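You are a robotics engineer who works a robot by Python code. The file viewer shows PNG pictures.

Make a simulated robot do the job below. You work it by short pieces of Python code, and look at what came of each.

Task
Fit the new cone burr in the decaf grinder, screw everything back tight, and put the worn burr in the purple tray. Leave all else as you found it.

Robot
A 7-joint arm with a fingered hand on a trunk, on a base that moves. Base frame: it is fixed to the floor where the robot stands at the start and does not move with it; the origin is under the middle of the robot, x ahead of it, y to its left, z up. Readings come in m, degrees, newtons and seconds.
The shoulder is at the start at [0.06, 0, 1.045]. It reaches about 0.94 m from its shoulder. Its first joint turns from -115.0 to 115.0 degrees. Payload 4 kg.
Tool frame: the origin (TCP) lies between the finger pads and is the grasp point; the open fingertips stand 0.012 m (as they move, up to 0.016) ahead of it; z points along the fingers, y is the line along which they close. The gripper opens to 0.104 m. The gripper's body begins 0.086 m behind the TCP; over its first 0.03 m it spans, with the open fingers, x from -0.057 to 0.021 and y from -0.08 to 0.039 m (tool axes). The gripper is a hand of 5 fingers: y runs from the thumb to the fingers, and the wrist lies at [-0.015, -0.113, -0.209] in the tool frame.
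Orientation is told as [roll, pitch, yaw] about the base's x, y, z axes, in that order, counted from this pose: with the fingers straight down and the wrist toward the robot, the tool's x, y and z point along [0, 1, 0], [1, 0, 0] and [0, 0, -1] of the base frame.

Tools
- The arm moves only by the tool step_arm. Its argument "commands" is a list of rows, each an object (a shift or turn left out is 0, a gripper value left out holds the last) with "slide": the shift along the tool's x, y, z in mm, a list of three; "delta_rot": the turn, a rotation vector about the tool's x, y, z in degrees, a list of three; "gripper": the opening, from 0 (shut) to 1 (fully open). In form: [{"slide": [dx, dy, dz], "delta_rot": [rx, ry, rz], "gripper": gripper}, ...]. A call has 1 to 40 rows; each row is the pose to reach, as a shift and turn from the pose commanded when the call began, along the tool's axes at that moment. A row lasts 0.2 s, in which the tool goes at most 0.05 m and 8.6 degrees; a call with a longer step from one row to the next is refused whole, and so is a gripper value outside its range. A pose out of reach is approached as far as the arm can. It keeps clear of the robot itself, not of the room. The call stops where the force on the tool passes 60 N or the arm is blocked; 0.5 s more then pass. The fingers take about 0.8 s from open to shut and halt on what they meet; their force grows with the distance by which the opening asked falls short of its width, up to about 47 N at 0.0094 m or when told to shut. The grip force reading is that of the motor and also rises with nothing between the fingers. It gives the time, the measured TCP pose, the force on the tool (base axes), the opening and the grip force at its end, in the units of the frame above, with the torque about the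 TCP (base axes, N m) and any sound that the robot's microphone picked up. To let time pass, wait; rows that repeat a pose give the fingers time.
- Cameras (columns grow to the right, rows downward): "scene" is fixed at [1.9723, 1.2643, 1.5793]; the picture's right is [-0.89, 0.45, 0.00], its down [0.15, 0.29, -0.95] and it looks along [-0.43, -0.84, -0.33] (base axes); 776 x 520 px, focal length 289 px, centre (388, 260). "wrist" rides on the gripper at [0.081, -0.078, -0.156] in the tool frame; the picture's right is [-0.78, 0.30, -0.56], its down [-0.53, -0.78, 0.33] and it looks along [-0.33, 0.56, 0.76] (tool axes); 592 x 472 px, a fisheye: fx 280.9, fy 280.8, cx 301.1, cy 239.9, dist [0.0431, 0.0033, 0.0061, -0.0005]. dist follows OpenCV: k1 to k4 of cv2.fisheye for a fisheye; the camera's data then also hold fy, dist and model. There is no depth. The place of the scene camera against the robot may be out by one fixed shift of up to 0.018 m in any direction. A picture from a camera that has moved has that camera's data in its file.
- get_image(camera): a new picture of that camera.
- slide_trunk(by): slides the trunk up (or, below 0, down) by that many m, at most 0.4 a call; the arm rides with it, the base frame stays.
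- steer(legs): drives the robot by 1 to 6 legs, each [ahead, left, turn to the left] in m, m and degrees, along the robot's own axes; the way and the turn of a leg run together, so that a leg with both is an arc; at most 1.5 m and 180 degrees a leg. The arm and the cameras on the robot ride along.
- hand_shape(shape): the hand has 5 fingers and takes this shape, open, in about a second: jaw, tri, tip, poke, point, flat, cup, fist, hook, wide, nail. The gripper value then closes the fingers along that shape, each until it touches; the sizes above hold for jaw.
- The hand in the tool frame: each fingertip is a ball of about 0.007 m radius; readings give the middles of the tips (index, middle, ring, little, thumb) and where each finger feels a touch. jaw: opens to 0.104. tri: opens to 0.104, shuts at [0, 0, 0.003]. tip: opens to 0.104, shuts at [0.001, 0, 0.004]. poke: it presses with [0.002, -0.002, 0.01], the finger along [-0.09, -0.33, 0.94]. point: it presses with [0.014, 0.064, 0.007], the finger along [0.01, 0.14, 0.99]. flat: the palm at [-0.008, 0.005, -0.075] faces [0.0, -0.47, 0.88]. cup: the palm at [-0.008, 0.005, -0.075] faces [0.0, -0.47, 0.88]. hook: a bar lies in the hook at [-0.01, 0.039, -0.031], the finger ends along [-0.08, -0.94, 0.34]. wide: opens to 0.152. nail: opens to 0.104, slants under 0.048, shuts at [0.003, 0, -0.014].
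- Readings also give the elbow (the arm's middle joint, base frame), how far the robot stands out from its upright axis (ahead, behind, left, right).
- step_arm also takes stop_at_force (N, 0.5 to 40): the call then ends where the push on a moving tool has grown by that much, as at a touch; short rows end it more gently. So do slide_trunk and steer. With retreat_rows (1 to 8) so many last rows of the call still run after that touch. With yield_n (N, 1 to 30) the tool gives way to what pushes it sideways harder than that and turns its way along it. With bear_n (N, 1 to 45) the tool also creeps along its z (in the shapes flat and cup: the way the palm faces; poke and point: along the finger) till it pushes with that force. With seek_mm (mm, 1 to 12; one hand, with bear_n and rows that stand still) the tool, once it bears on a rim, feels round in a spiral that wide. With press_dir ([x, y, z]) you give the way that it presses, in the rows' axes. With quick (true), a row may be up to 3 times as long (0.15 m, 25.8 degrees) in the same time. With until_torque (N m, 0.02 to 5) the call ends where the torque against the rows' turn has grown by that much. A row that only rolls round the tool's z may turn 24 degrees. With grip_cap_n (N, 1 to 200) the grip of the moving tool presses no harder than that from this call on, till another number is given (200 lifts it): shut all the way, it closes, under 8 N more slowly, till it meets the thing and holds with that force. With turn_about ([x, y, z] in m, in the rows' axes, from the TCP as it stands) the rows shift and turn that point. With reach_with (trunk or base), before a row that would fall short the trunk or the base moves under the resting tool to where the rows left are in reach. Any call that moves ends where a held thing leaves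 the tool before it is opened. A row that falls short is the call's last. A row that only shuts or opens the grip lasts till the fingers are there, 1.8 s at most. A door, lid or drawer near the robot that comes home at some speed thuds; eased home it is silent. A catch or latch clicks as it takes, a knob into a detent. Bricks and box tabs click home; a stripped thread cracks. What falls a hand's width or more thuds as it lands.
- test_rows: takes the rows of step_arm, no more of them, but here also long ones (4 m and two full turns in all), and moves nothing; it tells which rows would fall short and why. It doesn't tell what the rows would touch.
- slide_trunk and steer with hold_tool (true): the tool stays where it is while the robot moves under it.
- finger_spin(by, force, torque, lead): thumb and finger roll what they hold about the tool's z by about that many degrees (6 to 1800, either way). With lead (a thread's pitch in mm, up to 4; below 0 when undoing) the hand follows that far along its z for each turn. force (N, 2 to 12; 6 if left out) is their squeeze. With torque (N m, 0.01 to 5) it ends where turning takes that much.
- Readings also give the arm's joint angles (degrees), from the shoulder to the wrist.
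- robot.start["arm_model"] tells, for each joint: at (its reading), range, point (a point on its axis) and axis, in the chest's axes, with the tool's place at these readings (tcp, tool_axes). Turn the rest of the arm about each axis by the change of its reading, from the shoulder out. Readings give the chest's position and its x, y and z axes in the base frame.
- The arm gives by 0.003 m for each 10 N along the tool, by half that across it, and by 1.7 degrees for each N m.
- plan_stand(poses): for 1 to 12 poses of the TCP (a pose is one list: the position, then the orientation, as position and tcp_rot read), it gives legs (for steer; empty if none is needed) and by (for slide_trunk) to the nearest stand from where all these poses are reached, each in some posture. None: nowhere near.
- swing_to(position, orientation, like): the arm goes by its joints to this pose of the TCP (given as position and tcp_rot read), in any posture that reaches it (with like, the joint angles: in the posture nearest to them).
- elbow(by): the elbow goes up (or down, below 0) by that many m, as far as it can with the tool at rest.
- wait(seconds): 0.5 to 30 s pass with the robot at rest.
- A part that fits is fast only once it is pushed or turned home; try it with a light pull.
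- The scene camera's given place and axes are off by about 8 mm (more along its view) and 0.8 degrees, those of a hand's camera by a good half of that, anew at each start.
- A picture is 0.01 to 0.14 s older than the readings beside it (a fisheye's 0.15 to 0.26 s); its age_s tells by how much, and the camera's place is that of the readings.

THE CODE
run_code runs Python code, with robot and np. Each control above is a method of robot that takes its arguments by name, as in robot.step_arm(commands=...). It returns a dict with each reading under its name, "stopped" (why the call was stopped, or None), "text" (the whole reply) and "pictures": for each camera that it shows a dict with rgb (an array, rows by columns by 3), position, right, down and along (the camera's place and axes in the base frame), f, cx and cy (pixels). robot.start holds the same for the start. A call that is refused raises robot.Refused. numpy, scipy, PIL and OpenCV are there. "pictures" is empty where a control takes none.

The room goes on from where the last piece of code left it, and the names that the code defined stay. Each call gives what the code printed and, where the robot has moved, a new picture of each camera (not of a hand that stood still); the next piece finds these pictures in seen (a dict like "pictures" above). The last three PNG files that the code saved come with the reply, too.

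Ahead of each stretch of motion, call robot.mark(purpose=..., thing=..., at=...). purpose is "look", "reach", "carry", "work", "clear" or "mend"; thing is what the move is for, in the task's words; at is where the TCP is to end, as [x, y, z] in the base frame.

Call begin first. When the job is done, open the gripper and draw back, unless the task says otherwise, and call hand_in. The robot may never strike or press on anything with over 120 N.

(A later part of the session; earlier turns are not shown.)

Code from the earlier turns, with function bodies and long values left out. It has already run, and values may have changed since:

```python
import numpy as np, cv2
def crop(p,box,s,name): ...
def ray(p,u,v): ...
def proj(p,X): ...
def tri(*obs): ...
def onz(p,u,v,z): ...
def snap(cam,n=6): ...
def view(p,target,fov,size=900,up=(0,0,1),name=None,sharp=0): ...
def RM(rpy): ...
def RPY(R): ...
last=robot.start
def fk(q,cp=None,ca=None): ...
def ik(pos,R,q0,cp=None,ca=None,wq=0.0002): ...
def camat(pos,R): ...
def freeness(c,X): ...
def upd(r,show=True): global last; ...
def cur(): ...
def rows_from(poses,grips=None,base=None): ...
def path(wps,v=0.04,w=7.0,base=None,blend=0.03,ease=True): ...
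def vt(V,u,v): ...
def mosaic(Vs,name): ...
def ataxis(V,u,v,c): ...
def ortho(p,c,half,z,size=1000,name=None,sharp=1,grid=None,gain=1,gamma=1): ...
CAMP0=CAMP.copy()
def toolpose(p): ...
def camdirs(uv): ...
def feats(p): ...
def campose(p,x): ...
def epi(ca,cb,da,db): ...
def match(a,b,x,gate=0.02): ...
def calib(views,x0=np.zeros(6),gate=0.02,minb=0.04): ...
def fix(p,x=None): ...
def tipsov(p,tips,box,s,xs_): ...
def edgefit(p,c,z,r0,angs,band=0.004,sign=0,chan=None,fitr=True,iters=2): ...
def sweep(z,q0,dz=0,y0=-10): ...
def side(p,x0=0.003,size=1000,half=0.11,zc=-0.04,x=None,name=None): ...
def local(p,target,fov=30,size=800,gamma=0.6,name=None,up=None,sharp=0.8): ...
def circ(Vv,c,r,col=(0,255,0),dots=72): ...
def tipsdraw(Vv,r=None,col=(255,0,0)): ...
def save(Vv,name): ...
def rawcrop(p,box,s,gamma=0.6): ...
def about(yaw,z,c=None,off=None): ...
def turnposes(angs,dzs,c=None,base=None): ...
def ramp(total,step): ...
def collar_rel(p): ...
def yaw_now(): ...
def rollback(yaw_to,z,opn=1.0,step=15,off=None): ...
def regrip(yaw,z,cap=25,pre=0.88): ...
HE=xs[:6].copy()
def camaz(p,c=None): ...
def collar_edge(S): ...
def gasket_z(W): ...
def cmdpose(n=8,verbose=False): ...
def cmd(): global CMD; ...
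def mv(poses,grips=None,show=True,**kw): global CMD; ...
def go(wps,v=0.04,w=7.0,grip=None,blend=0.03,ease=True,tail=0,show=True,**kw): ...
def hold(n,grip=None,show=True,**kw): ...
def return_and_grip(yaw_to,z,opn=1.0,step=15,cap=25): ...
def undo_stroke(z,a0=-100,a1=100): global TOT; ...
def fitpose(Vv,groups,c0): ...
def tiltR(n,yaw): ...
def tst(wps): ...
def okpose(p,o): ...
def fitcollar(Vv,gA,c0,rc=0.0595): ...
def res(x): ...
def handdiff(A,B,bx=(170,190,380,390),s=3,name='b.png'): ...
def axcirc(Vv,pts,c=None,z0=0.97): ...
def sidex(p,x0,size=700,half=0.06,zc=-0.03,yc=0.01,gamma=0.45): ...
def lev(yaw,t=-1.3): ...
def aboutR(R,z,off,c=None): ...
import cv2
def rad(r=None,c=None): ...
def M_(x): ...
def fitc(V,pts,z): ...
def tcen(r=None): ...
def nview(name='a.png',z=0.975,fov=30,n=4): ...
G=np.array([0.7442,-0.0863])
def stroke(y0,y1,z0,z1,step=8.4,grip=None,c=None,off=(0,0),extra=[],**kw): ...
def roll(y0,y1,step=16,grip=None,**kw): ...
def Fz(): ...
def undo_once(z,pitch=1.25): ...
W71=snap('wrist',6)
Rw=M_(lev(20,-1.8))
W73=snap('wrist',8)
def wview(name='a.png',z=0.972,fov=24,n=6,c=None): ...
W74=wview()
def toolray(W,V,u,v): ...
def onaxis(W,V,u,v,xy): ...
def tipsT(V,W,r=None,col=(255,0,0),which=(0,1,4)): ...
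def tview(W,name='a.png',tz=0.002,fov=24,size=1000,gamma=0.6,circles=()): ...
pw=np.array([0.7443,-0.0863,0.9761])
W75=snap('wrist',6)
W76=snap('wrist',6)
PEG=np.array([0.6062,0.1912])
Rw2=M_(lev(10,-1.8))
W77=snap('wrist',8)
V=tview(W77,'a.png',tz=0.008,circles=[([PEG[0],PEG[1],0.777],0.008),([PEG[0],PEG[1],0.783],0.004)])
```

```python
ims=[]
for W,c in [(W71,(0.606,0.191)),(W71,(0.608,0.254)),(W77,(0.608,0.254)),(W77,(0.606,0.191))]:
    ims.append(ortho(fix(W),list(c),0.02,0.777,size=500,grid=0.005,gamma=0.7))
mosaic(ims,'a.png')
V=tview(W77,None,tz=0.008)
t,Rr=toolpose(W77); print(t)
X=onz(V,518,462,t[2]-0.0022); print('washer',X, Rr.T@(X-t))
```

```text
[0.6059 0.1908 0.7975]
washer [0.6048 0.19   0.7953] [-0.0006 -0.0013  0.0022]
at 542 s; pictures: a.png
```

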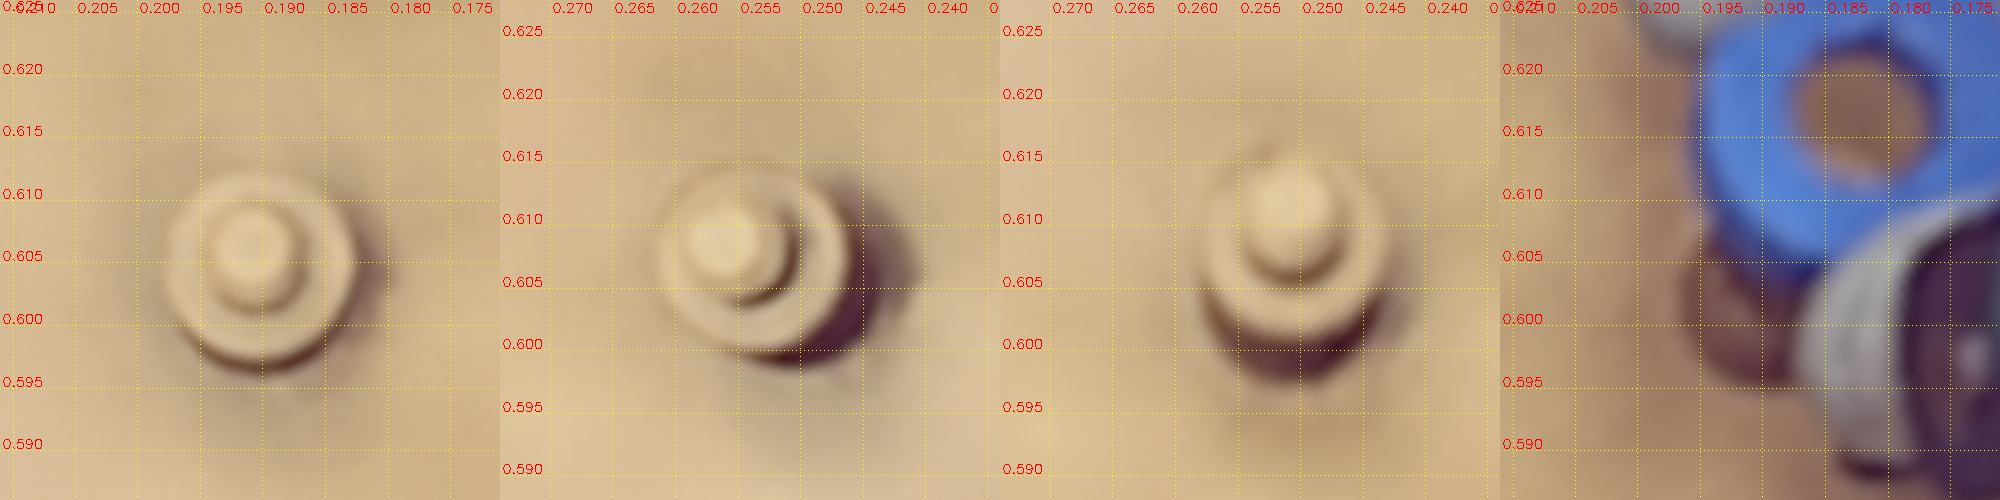

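```python
PEG=np.array([0.6067,0.1878])
mv([(np.r_[PEG,0.795],Rw2),(np.r_[PEG,0.792],Rw2)],show=False)
go([(np.r_[PEG,0.7825],Rw2)],v=0.002,ease=False,stop_at_force=1.5,show=False); rad(c=PEG); print(last['stopped'],cmd()[0])
W78=snap('wrist',8); V=tview(W78,'a.png',tz=0.004)
```

```text
I r=0.0167 z=0.7847 | M r=0.0163 z=0.7853 | R r=0.0254 z=0.8517 | L r=0.0364 z=0.8567 | T r=0.0162 z=0.7846
    position: [0.6074, 0.1884, 0.7886]
    force: [0.9, 0.7, 1.2]
    moment: [0.01, 0.02, 0.0]
    opening: 0.0165
    gripper_force: 4.2
    touch: [[0.0052, 0.0095, 0.0039], [-0.0043, 0.0103, 0.0021], -, -, [-0.0013, -0.0118, 0.0028]]
    stopped in row 4: the force on the tool changed by as much as was asked; the commanded pose now lies on the row's line, as far along as the tool got
stopped in row 4: the force on the tool changed by as much as was asked; the commanded pose now lies on the row's line, as far along as the tool got [0.6065 0.1879 0.7889]
at 544 s; pictures: scene, wrist, a.png
```

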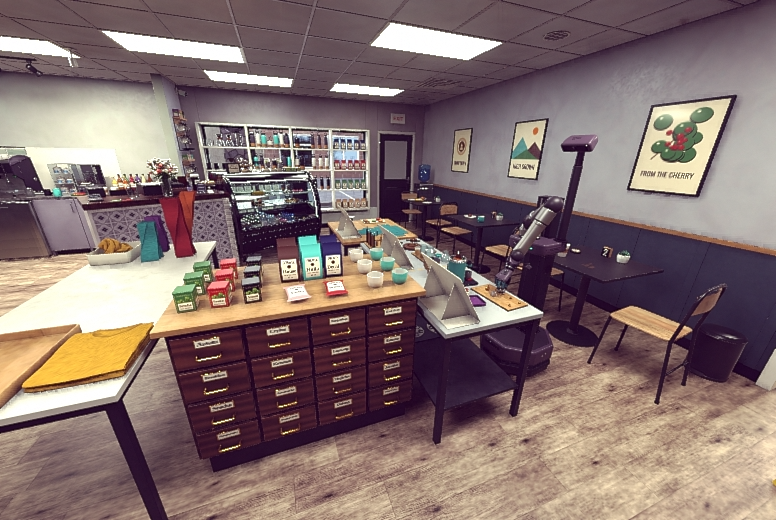

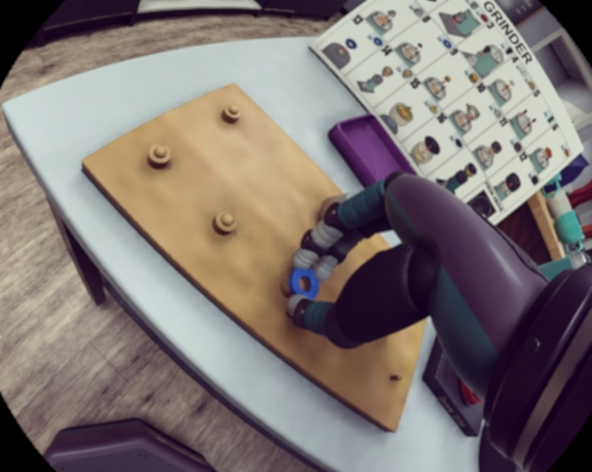

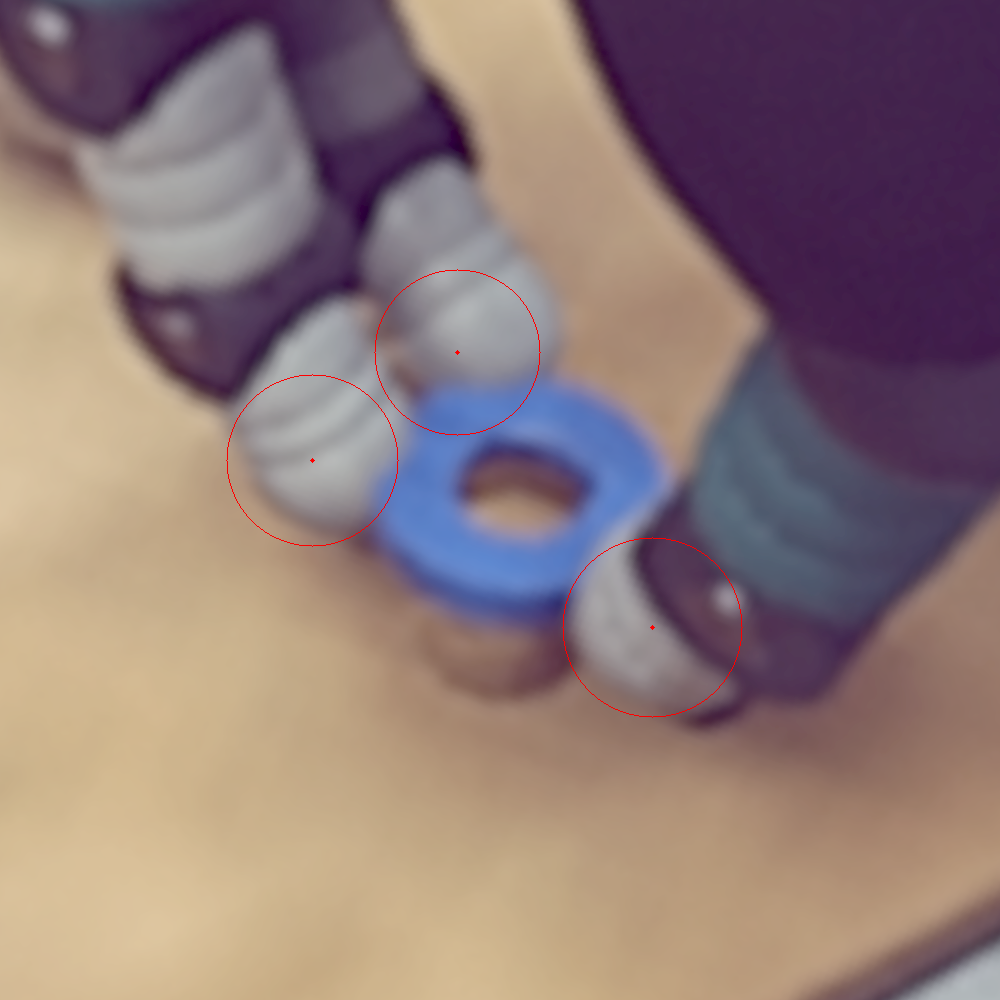

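```python
PEG=np.array([0.6057,0.1897])
mv([(np.r_[PEG,0.7893],Rw2),(np.r_[PEG,0.789],Rw2)],show=False)
go([(np.r_[PEG,0.7825],Rw2)],v=0.0015,ease=False,stop_at_force=1.8,show=False); rad(c=PEG); print(last['stopped'],cmd()[0])
W79=snap('wrist',8); V=tview(W79,'a.png',tz=0.004)
```

```text
I r=0.0163 z=0.7825 | M r=0.0160 z=0.7826 | R r=0.0258 z=0.8490 | L r=0.0368 z=0.8540 | T r=0.0165 z=0.7826
    position: [0.606, 0.1899, 0.7859]
    force: [0.2, 0.4, 1.3]
    moment: [-0.02, -0.02, -0.01]
    opening: 0.0155
    gripper_force: 4.4
    touch: [[0.0062, 0.0087, 0.0038], [-0.0048, 0.0105, 0.0037], -, -, [-0.0006, -0.0115, 0.0026]]
    stopped in row 5: the force on the tool changed by as much as was asked; the commanded pose now lies on the row's line, as far along as the tool got
stopped in row 5: the force on the tool changed by as much as was asked; the commanded pose now lies on the row's line, as far along as the tool got [0.6056 0.1896 0.7851]
at 546 s; pictures: scene, wrist, a.png
```

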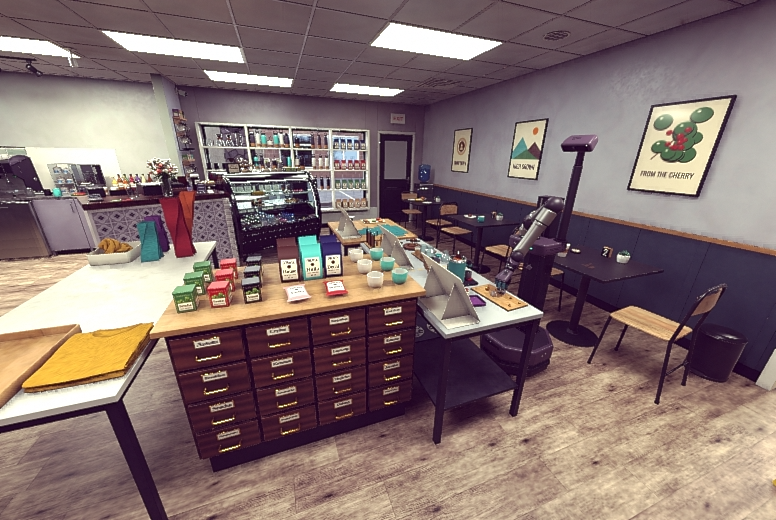

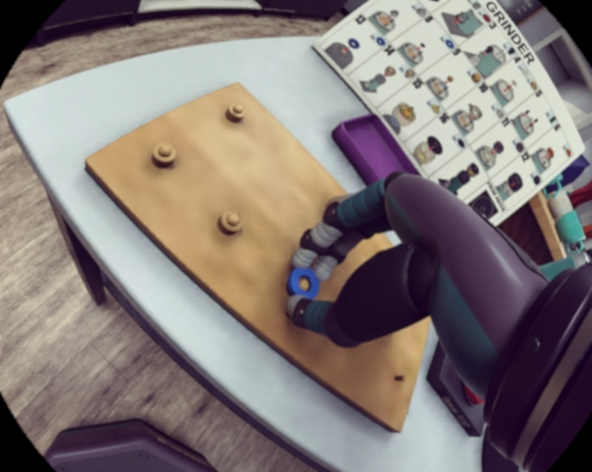

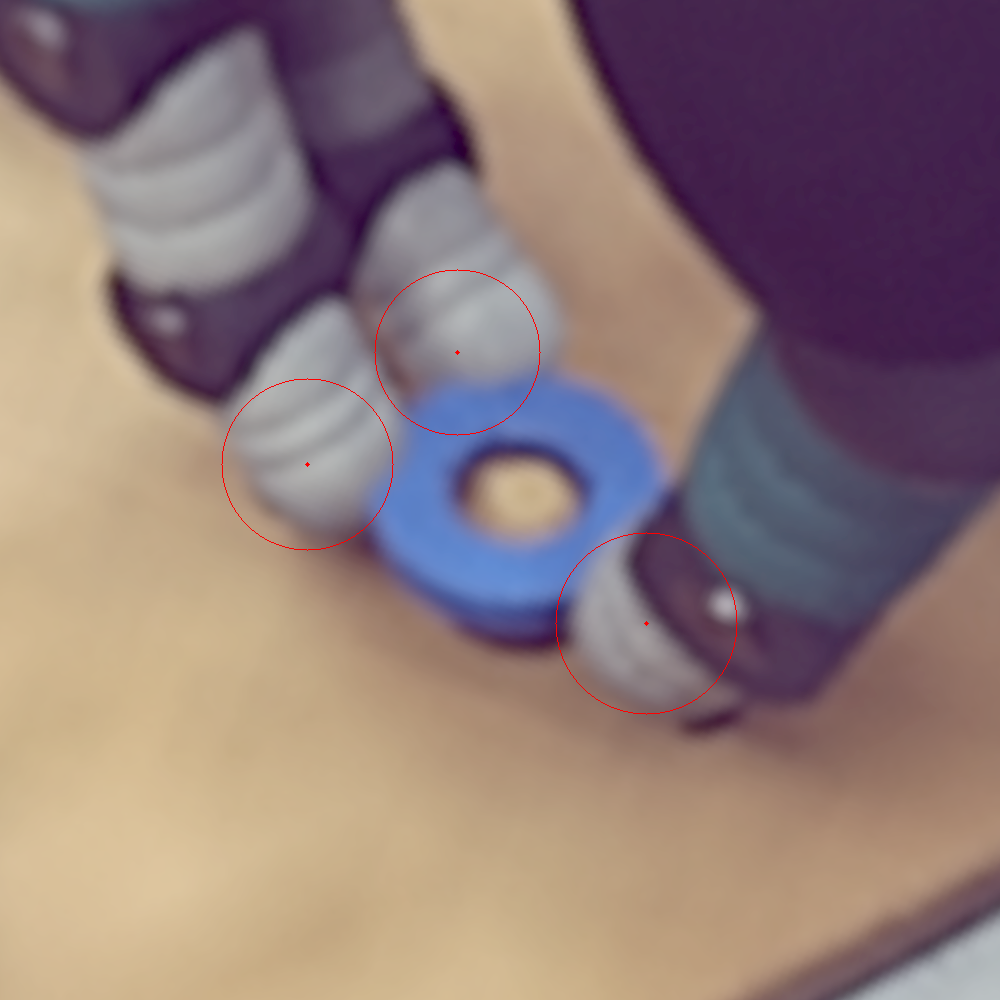

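```python
WASG=(cmd()[0].copy(),cmd()[1].copy())
robot.mark(purpose='clear',thing='washer',at=[PEG[0],PEG[1],0.83])
hold(3,grip=0.34,show=False)
W80=snap('wrist',6); V=tview(W80,'b.png',tz=0.004,size=700)
Rb=M_(lev(18,-1.3)); pb=np.array([0.7443,-0.0863,0.9655])
robot.mark(purpose='reach',thing='worn cone burr',at=pb.tolist())
go([([PEG[0],PEG[1],0.85],Rw2),([0.63,0.14,0.97],Rw2),([0.72,-0.04,1.04],Rb),([pb[0],pb[1],1.025],Rb),([pb[0],pb[1],0.985],Rb)],v=0.03,w=8,blend=0.025,grip=0.38,tail=0,show=False)
W81=snap('wrist',8); V=tview(W81,'a.png',tz=0.008,fov=20)
print(last['joint angles'])
print(tst([([pb[0],pb[1],1.04],Rb),([0.80,0.1,1.02],Rb),([0.842,0.185,0.9],Rb),([0.842,0.185,0.78],Rb)]))
```

```text
[53.9, 49.0, 53.2, 96.2, -40.1, 20.5, -7.0]
every row is in reach
at 553 s; pictures: scene, wrist, b.png, a.png
```

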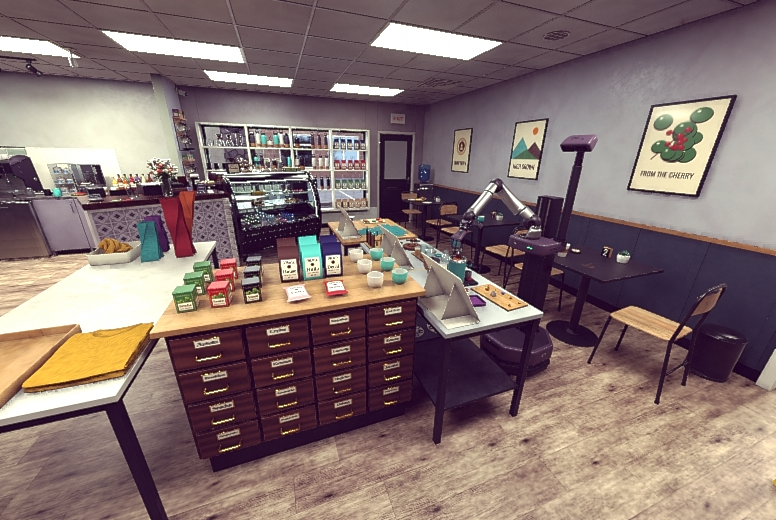

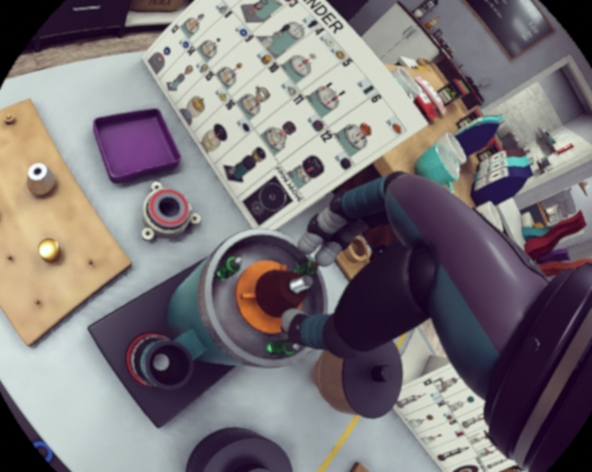

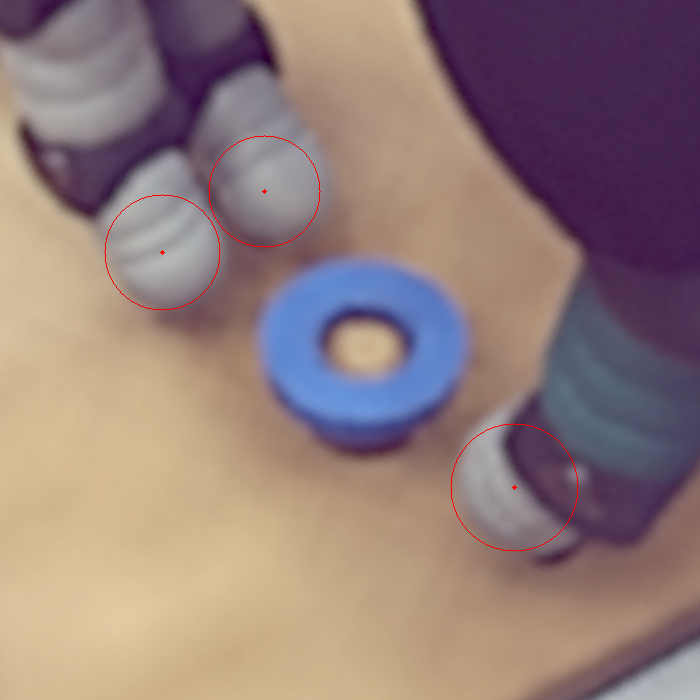

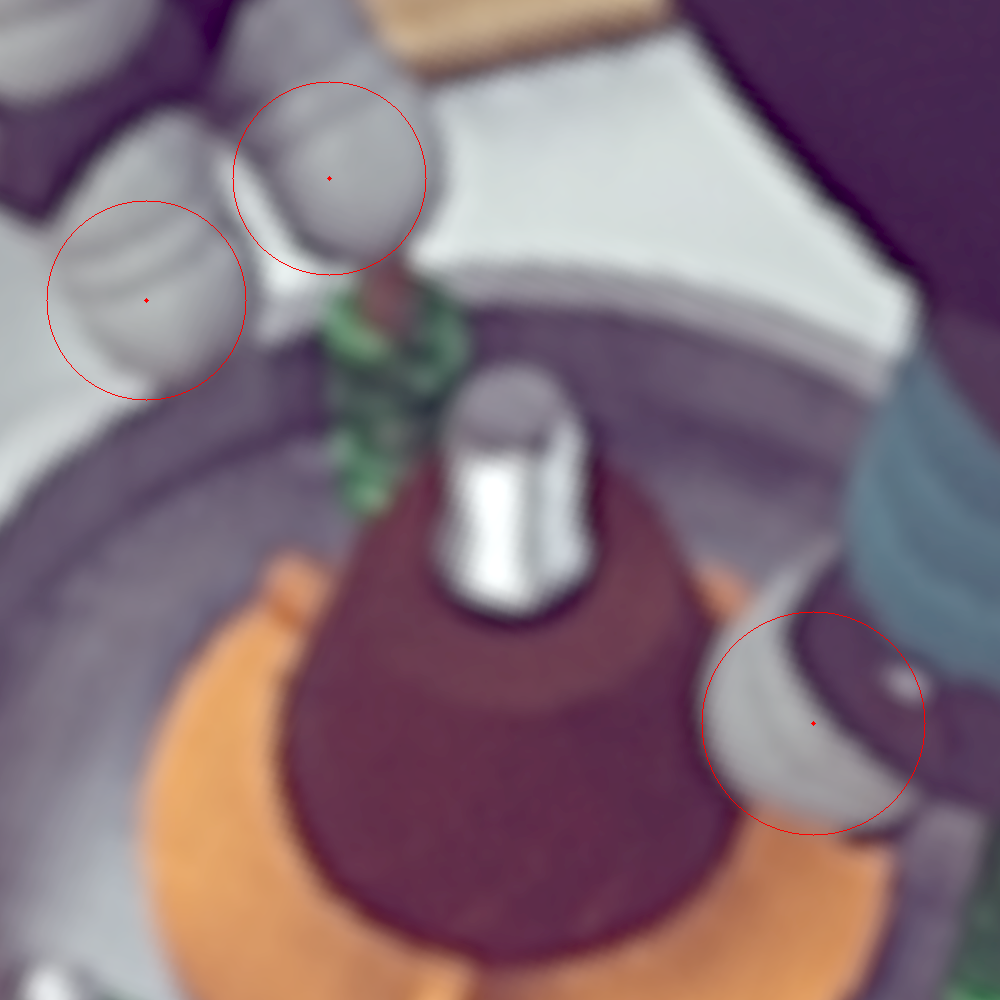

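```python
go([(pb,Rb)],v=0.008,grip=0.38,tail=1,show=False)
hold(2,grip=0.0,grip_cap_n=9,show=False); rad(); print(last['fingertips']); print(tcen())
W82=snap('wrist',6); V=tview(W82,'b.png',tz=0.004,size=700)
robot.mark(purpose='carry',thing='worn cone burr',at=[0.842,0.185,0.78])
mv([(pb+[0,0,z],Rb) for z in (0.002,0.006,0.011,0.015,0.015)],show=False); rad(); print(last['fingertips'],last['stopped'])
W83=snap('wrist',6); V=tview(W83,'a.png',tz=0.008,fov=30)
```

```text
I r=0.0197 z=0.9627 | M r=0.0186 z=0.9636 | R r=0.0260 z=1.0302 | L r=0.0366 z=1.0359 | T r=0.0178 z=0.9647
    position: [0.7447, -0.0855, 0.9671]
    force: [1.4, 1.6, 1.2]
    mean force: [0.95, 0.71, 0.69]
    moment: [0.03, -0.04, 0.01]
    opening: 0.0208
    gripper_force: 9.1
    touch: [[0.0057, 0.012, 0.0046], [-0.0059, 0.013, 0.0074], -, -, [-0.0013, -0.0121, 0.0048]]
[[0.0096, 0.016, 0.0048], [-0.0088, 0.0159, 0.0039], [-0.0253, -0.0075, -0.0633], [-0.0364, -0.0072, -0.0689], [0.0002, -0.0186, 0.0019]]
[[ 0.7545 -0.0763  0.9628]
 [ 0.7591 -0.0871  0.96  ]
 [ 0.7337 -0.0904  0.962 ]]
I r=0.0131 z=0.9764 | M r=0.0139 z=0.9774 | R r=0.0262 z=1.0457 | L r=0.0380 z=1.0514 | T r=0.0090 z=0.9782
    position: [0.7453, -0.0866, 0.9806]
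    force: [-0.9, -1.0, 0.0]
    moment: [0.0, -0.02, -0.02]
    opening: 0.0106
    gripper_force: 5.8
    touch: [[0.0052, 0.0109, 0.0112], -, -, -, [0.0019, -0.0034, 0.0028]]
    stopped in row 5: the held thing left the tool; the commanded pose is now the measured one
[[0.0079, 0.0099, 0.0044], [-0.0088, 0.0092, 0.0034], [-0.0252, -0.0045, -0.0652], [-0.037, -0.0057, -0.0709], [0.0, -0.01, 0.0022]] stopped in row 5: the held thing left the tool; the commanded pose is now the measured one
at 558 s; pictures: scene, wrist, b.png, a.png
```

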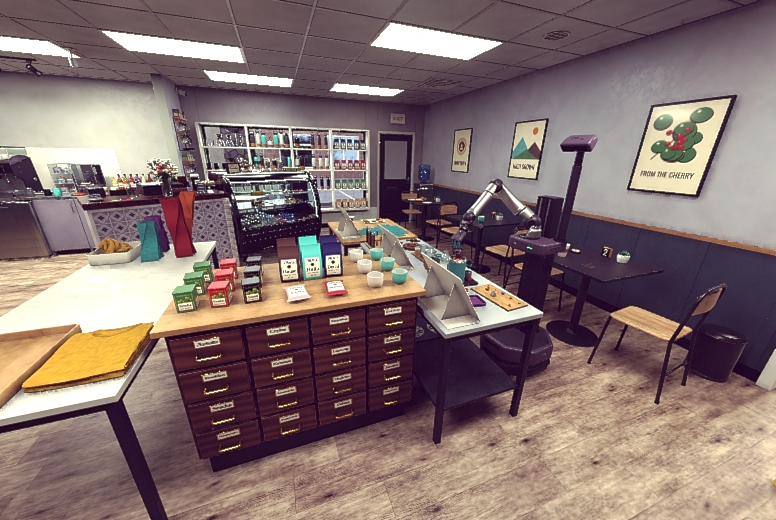

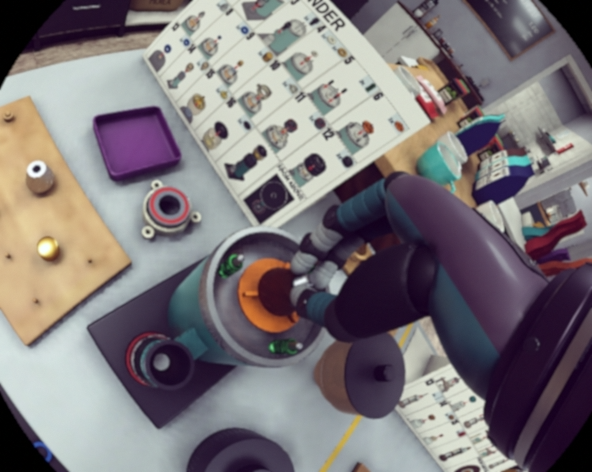

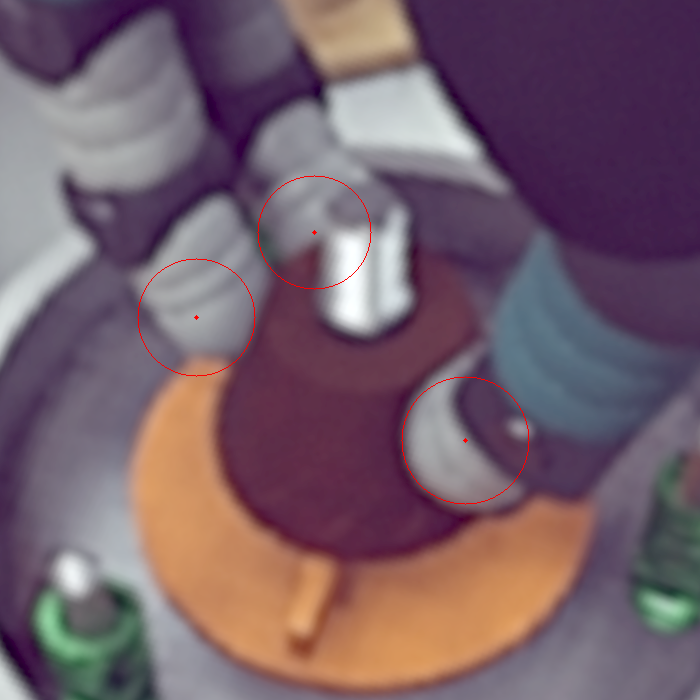

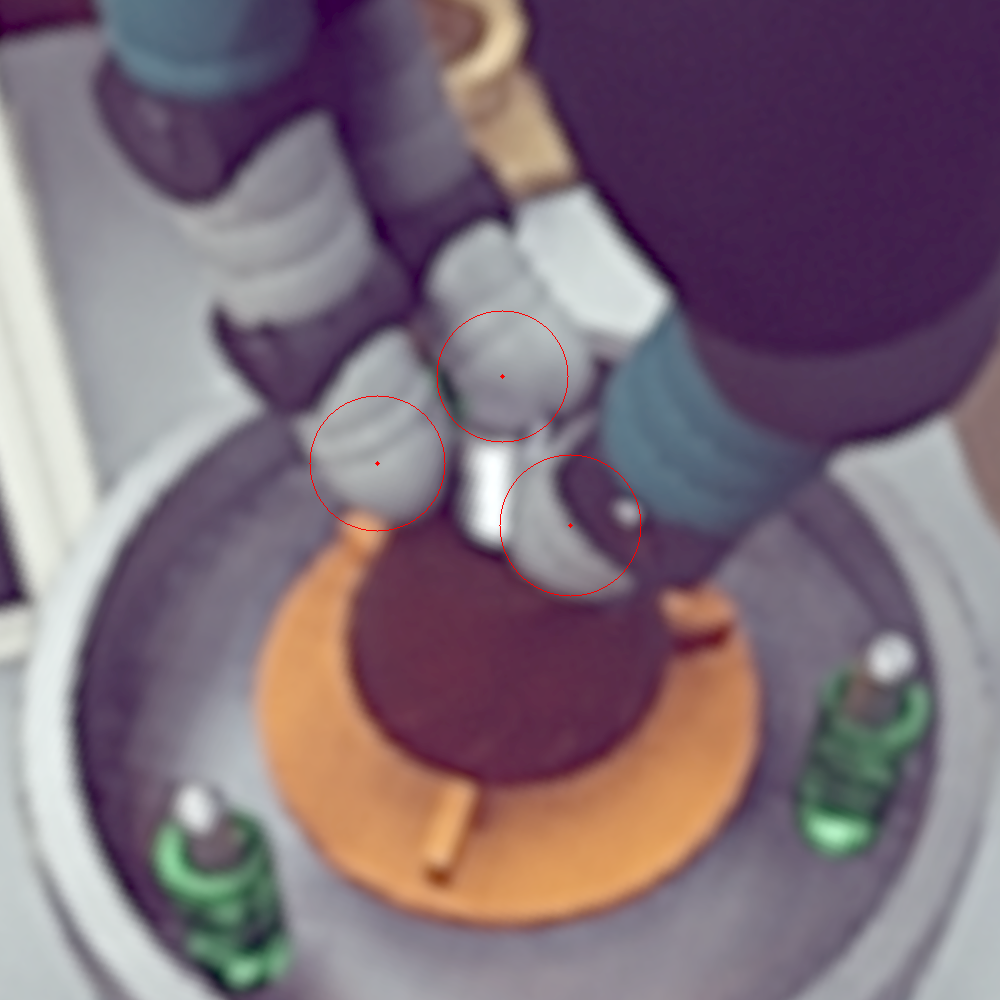

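```python
V=tview(W83,None,tz=0.008,fov=30)
for uv in [(437,862),(722,635),(352,522)]:
    X=onz(V,*uv,0.944); print(np.round(X,4),np.degrees(np.arctan2(X[1]-G[1],X[0]-G[0])))
for uv in [(197,805),(890,655)]:
    X=onz(V,*uv,0.962); print(np.round(X,4),np.degrees(np.arctan2(X[1]-G[1],X[0]-G[0])))
CMD=None
Rb=M_(lev(22,-1.3)); pb=np.array([0.7443,-0.0861,0.9545])
robot.mark(purpose='mend',thing='worn cone burr',at=pb.tolist())
hold(2,grip=0.40,show=False)
go([(pb+[0,0,0.012],Rb),(pb,Rb)],v=0.005,grip=0.40,stop_at_force=2.0,blend=0.003,show=False); rad(); print(last['stopped'],cmd()[0])
W84=snap('wrist',6); V=tview(W84,'a.png',tz=0.004,fov=34)
```

```text
[ 0.7264 -0.0696  0.944 ] 136.77911358096742
[ 0.7389 -0.111   0.944 ] -102.10845438227477
[ 0.772  -0.0784  0.944 ] 15.851377408114859
[ 0.7334 -0.0477  0.962 ] 105.6085667011091
[ 0.7198 -0.1182  0.962 ] -127.46421440166198
I r=0.0288 z=0.9505 | M r=0.0303 z=0.9505 | R r=0.0246 z=1.0092 | L r=0.0363 z=1.0157 | T r=0.0270 z=0.9511
    position: [0.7444, -0.0851, 0.9543]
    force: [-0.7, 0.5, -1.2]
    moment: [-0.02, -0.04, 0.02]
    opening: 0.0423
    gripper_force: 0.1
None [ 0.7443 -0.0861  0.9545]
at 562 s; pictures: scene, wrist, a.png
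```

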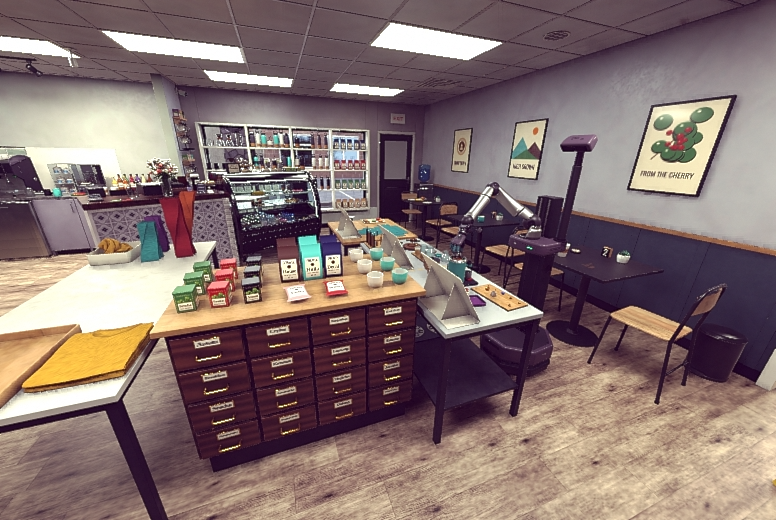

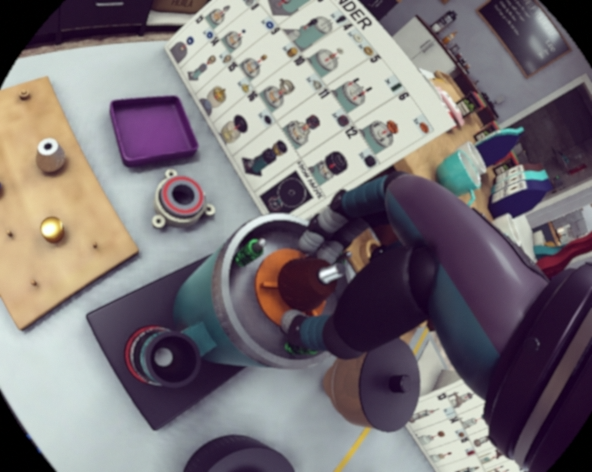

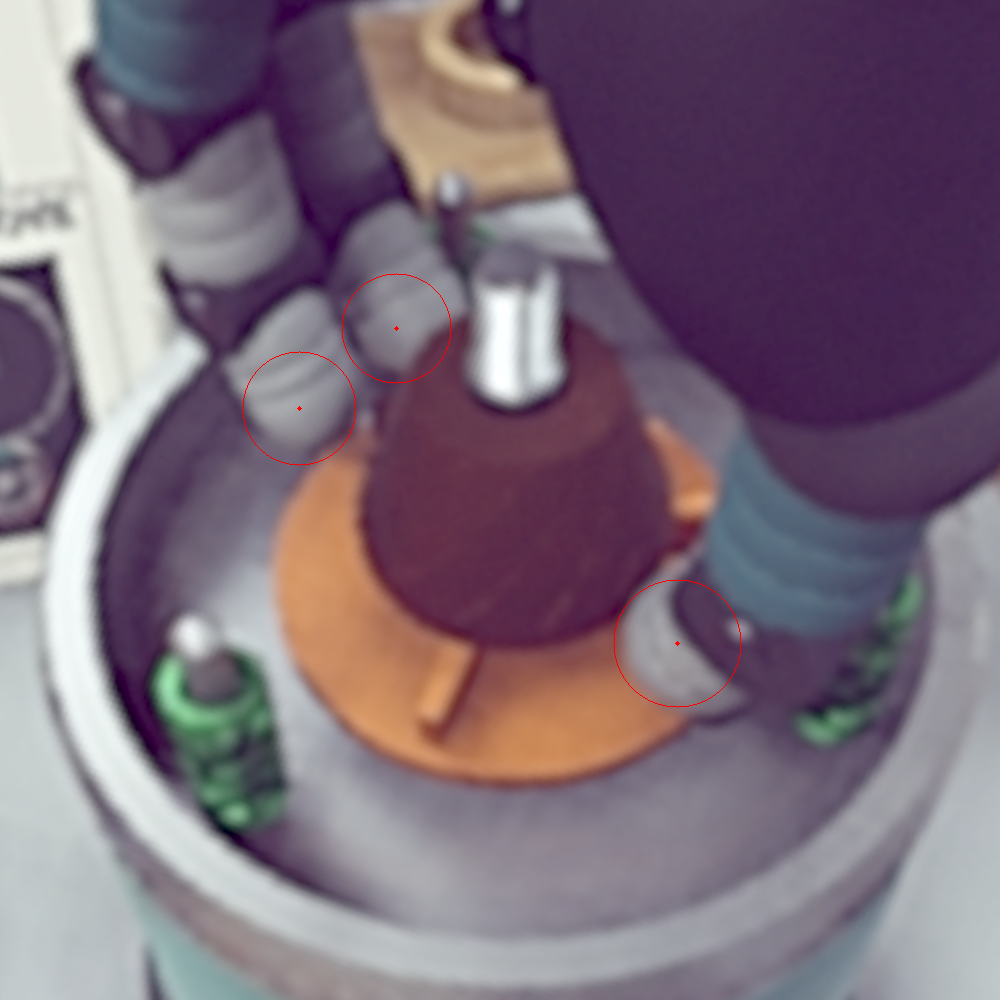

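```python
go([(pb-[0,0,0.003],Rb)],v=0.001,ease=False,stop_at_force=1.5,show=False); print(last['stopped'],cmd()[0],last['force'])
pb=cmd()[0].copy()
if last['stopped']: pb[2]+=0.001; mv([(pb,Rb)],show=False)
hold(2,grip=0.0,grip_cap_n=18,show=False); rad(); print(last['fingertips']); print(tcen())
W85=snap('wrist',6); V=tview(W85,'b.png',tz=0.004,fov=34,size=800)
robot.mark(purpose='carry',thing='worn cone burr',at=[0.842,0.185,0.78])
mv([(pb+[0,0,z],Rb) for z in (0.0015,0.003,0.0045,0.0045,0.0045)],show=False); rad(); print(last['fingertips'],last['stopped'])
W86=snap('wrist',6); V=tview(W86,'a.png',tz=0.004,fov=34,size=800)
```

```text
None [ 0.7443 -0.0861  0.9515] [-0.6, -0.1, 0.3]
I r=0.0235 z=0.9470 | M r=0.0224 z=0.9467 | R r=0.0245 z=1.0144 | L r=0.0361 z=1.0197 | T r=0.0208 z=0.9476
    position: [0.7438, -0.0853, 0.9508]
    force: [0.5, 0.0, 0.6]
    mean force: [0.17, 0.0, 0.19]
    moment: [-0.03, 0.0, 0.01]
    opening: 0.0286
    gripper_force: 17.8
    touch: [[0.0058, 0.0164, 0.0044], [-0.0081, 0.0172, 0.0032], -, -, [-0.0011, -0.0162, 0.0033]]
[[0.0095, 0.0209, 0.0042], [-0.0088, 0.0209, 0.0045], [-0.0244, -0.0062, -0.0638], [-0.0362, -0.0066, -0.0691], [-0.001, -0.0209, 0.0028]]
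[[ 0.7569 -0.0738  0.9467]
 [ 0.7628 -0.0864  0.9479]
 [ 0.7292 -0.0923  0.9472]]
I r=0.0234 z=0.9523 | M r=0.0234 z=0.9520 | R r=0.0270 z=1.0208 | L r=0.0376 z=1.0261 | T r=0.0203 z=0.9529
    position: [0.7449, -0.0865, 0.9561]
    force: [-1.6, 0.3, -2.7]
    mean force: [-0.73, -0.13, -1.66]
    moment: [0.02, -0.02, 0.03]
    opening: 0.0279
    gripper_force: 18.1
    touch: [[0.0064, 0.0174, 0.0041], [-0.0087, 0.0167, 0.0042], -, -, [-0.0003, -0.0169, 0.0032]]
[[0.0095, 0.0209, 0.0042], [-0.0088, 0.0209, 0.0045], [-0.0258, -0.0054, -0.0648], [-0.0364, -0.0061, -0.0702], [-0.001, -0.0209, 0.0028]] None
at 566 s; pictures: scene, wrist, b.png, a.png
```

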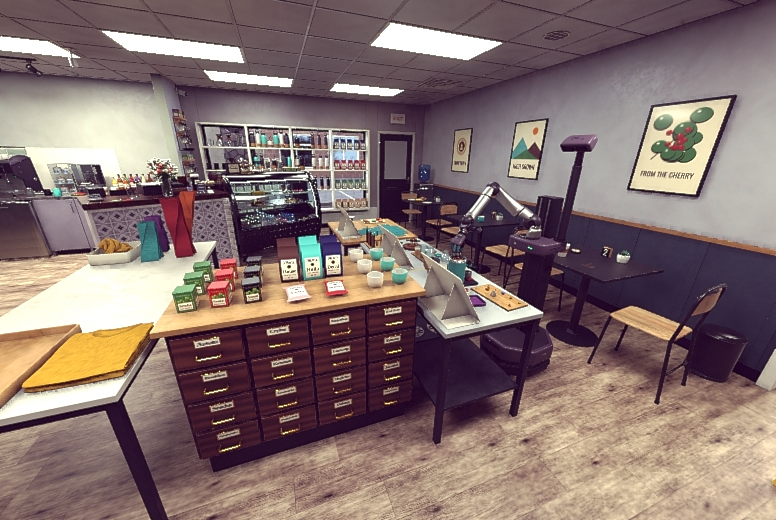

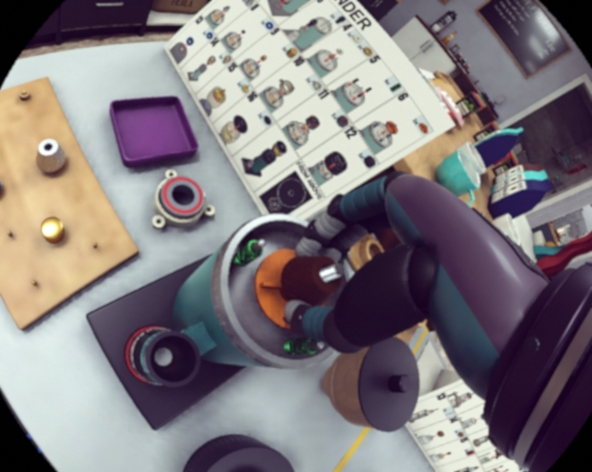

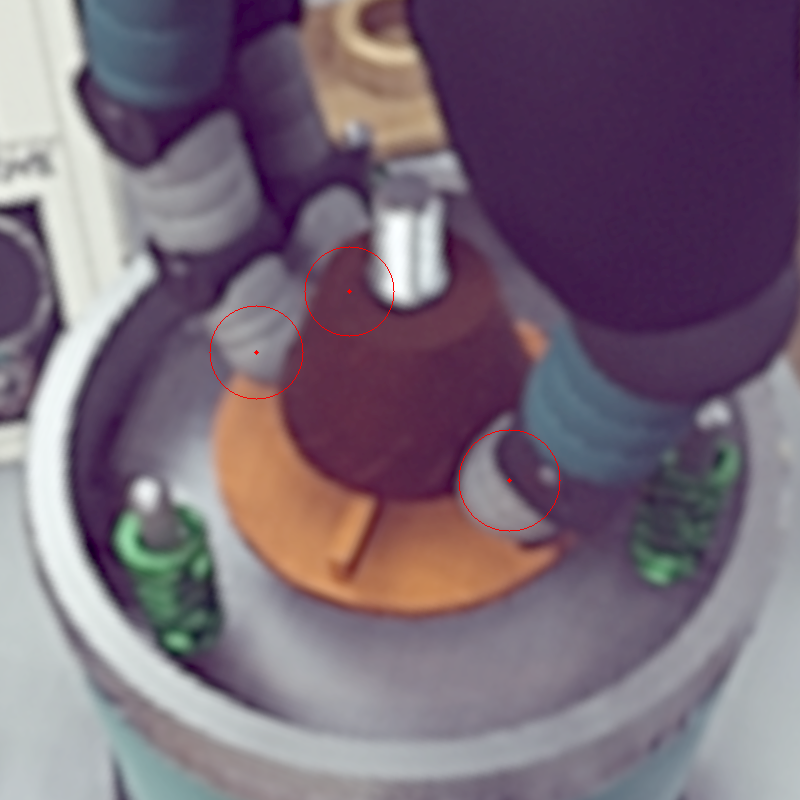

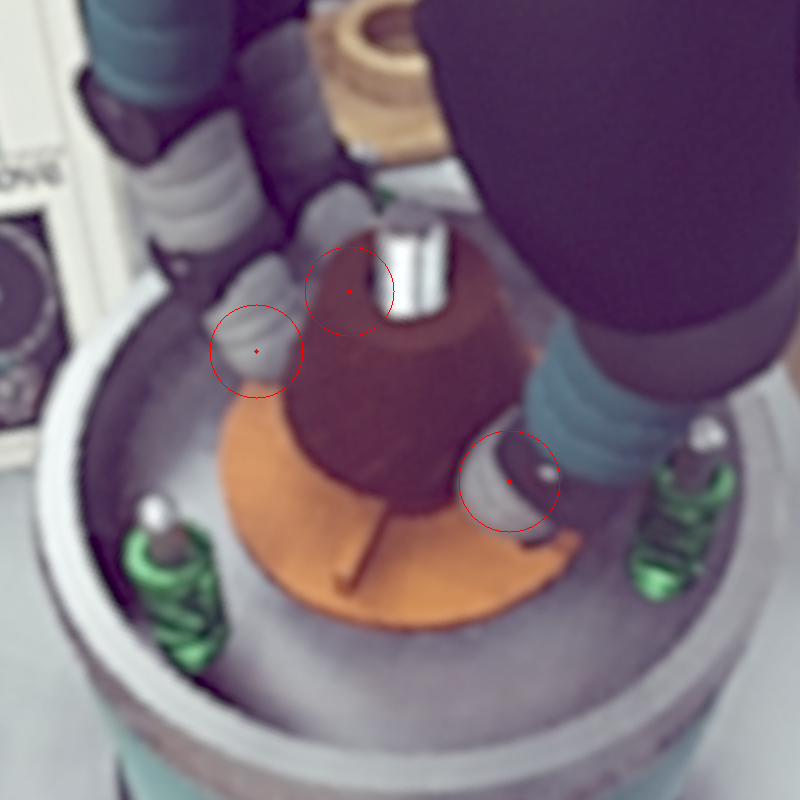

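```python
BURG=(pb.copy(),Rb.copy()); WB=W85
go([(pb+[0,0,0.062],Rb)],v=0.01,stop_at_force=None,show=False) if False else go([(pb+[0,0,0.062],Rb)],v=0.01,show=False)
rad(); print(last['stopped'])
W87=snap('wrist',8); V=tview(W87,'b.png',tz=0.02,fov=40,size=900)
TRAY=np.array([0.839,0.184])
if last['stopped'] is None:
    go([(pb+[0,0.01,0.08],Rb),([0.80,0.08,1.02],Rb),([TRAY[0],TRAY[1],0.92],Rb),([TRAY[0],TRAY[1],0.80],Rb)],v=0.028,w=8,blend=0.035,show=False); rad(c=TRAY); print(last['stopped'],last['joint angles'])
W88=snap('wrist',6); V=tview(W88,'a.png',tz=0.02,fov=55,size=900)
```

```text
I r=0.0231 z=1.0093 | M r=0.0237 z=1.0090 | R r=0.0276 z=1.0778 | L r=0.0382 z=1.0831 | T r=0.0213 z=1.0103
    position: [0.7451, -0.0871, 1.0131]
    force: [0.4, 0.0, -1.6]
    moment: [-0.01, 0.02, 0.01]
    opening: 0.028
    gripper_force: 18.5
    touch: [[0.0063, 0.0172, 0.004], [-0.0096, 0.0162, 0.0037], -, -, [-0.0011, -0.0171, 0.003]]
None
I r=0.0222 z=0.7971 | M r=0.0226 z=0.7971 | R r=0.0268 z=0.8654 | L r=0.0381 z=0.8708 | T r=0.0225 z=0.7978
    position: [0.8387, 0.1831, 0.8008]
    force: [0.6, -0.3, -0.1]
    moment: [0.01, 0.02, 0.0]
    opening: 0.0273
    gripper_force: 17.9
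    touch: [[0.0057, 0.0165, 0.0046], [-0.0085, 0.0171, 0.0038], -, -, [-0.0011, -0.0178, 0.0028]]
None [-4.0, 69.5, 14.9, 70.9, -49.8, 4.2, 31.3]
at 572 s; pictures: scene, wrist, b.png, a.png
```

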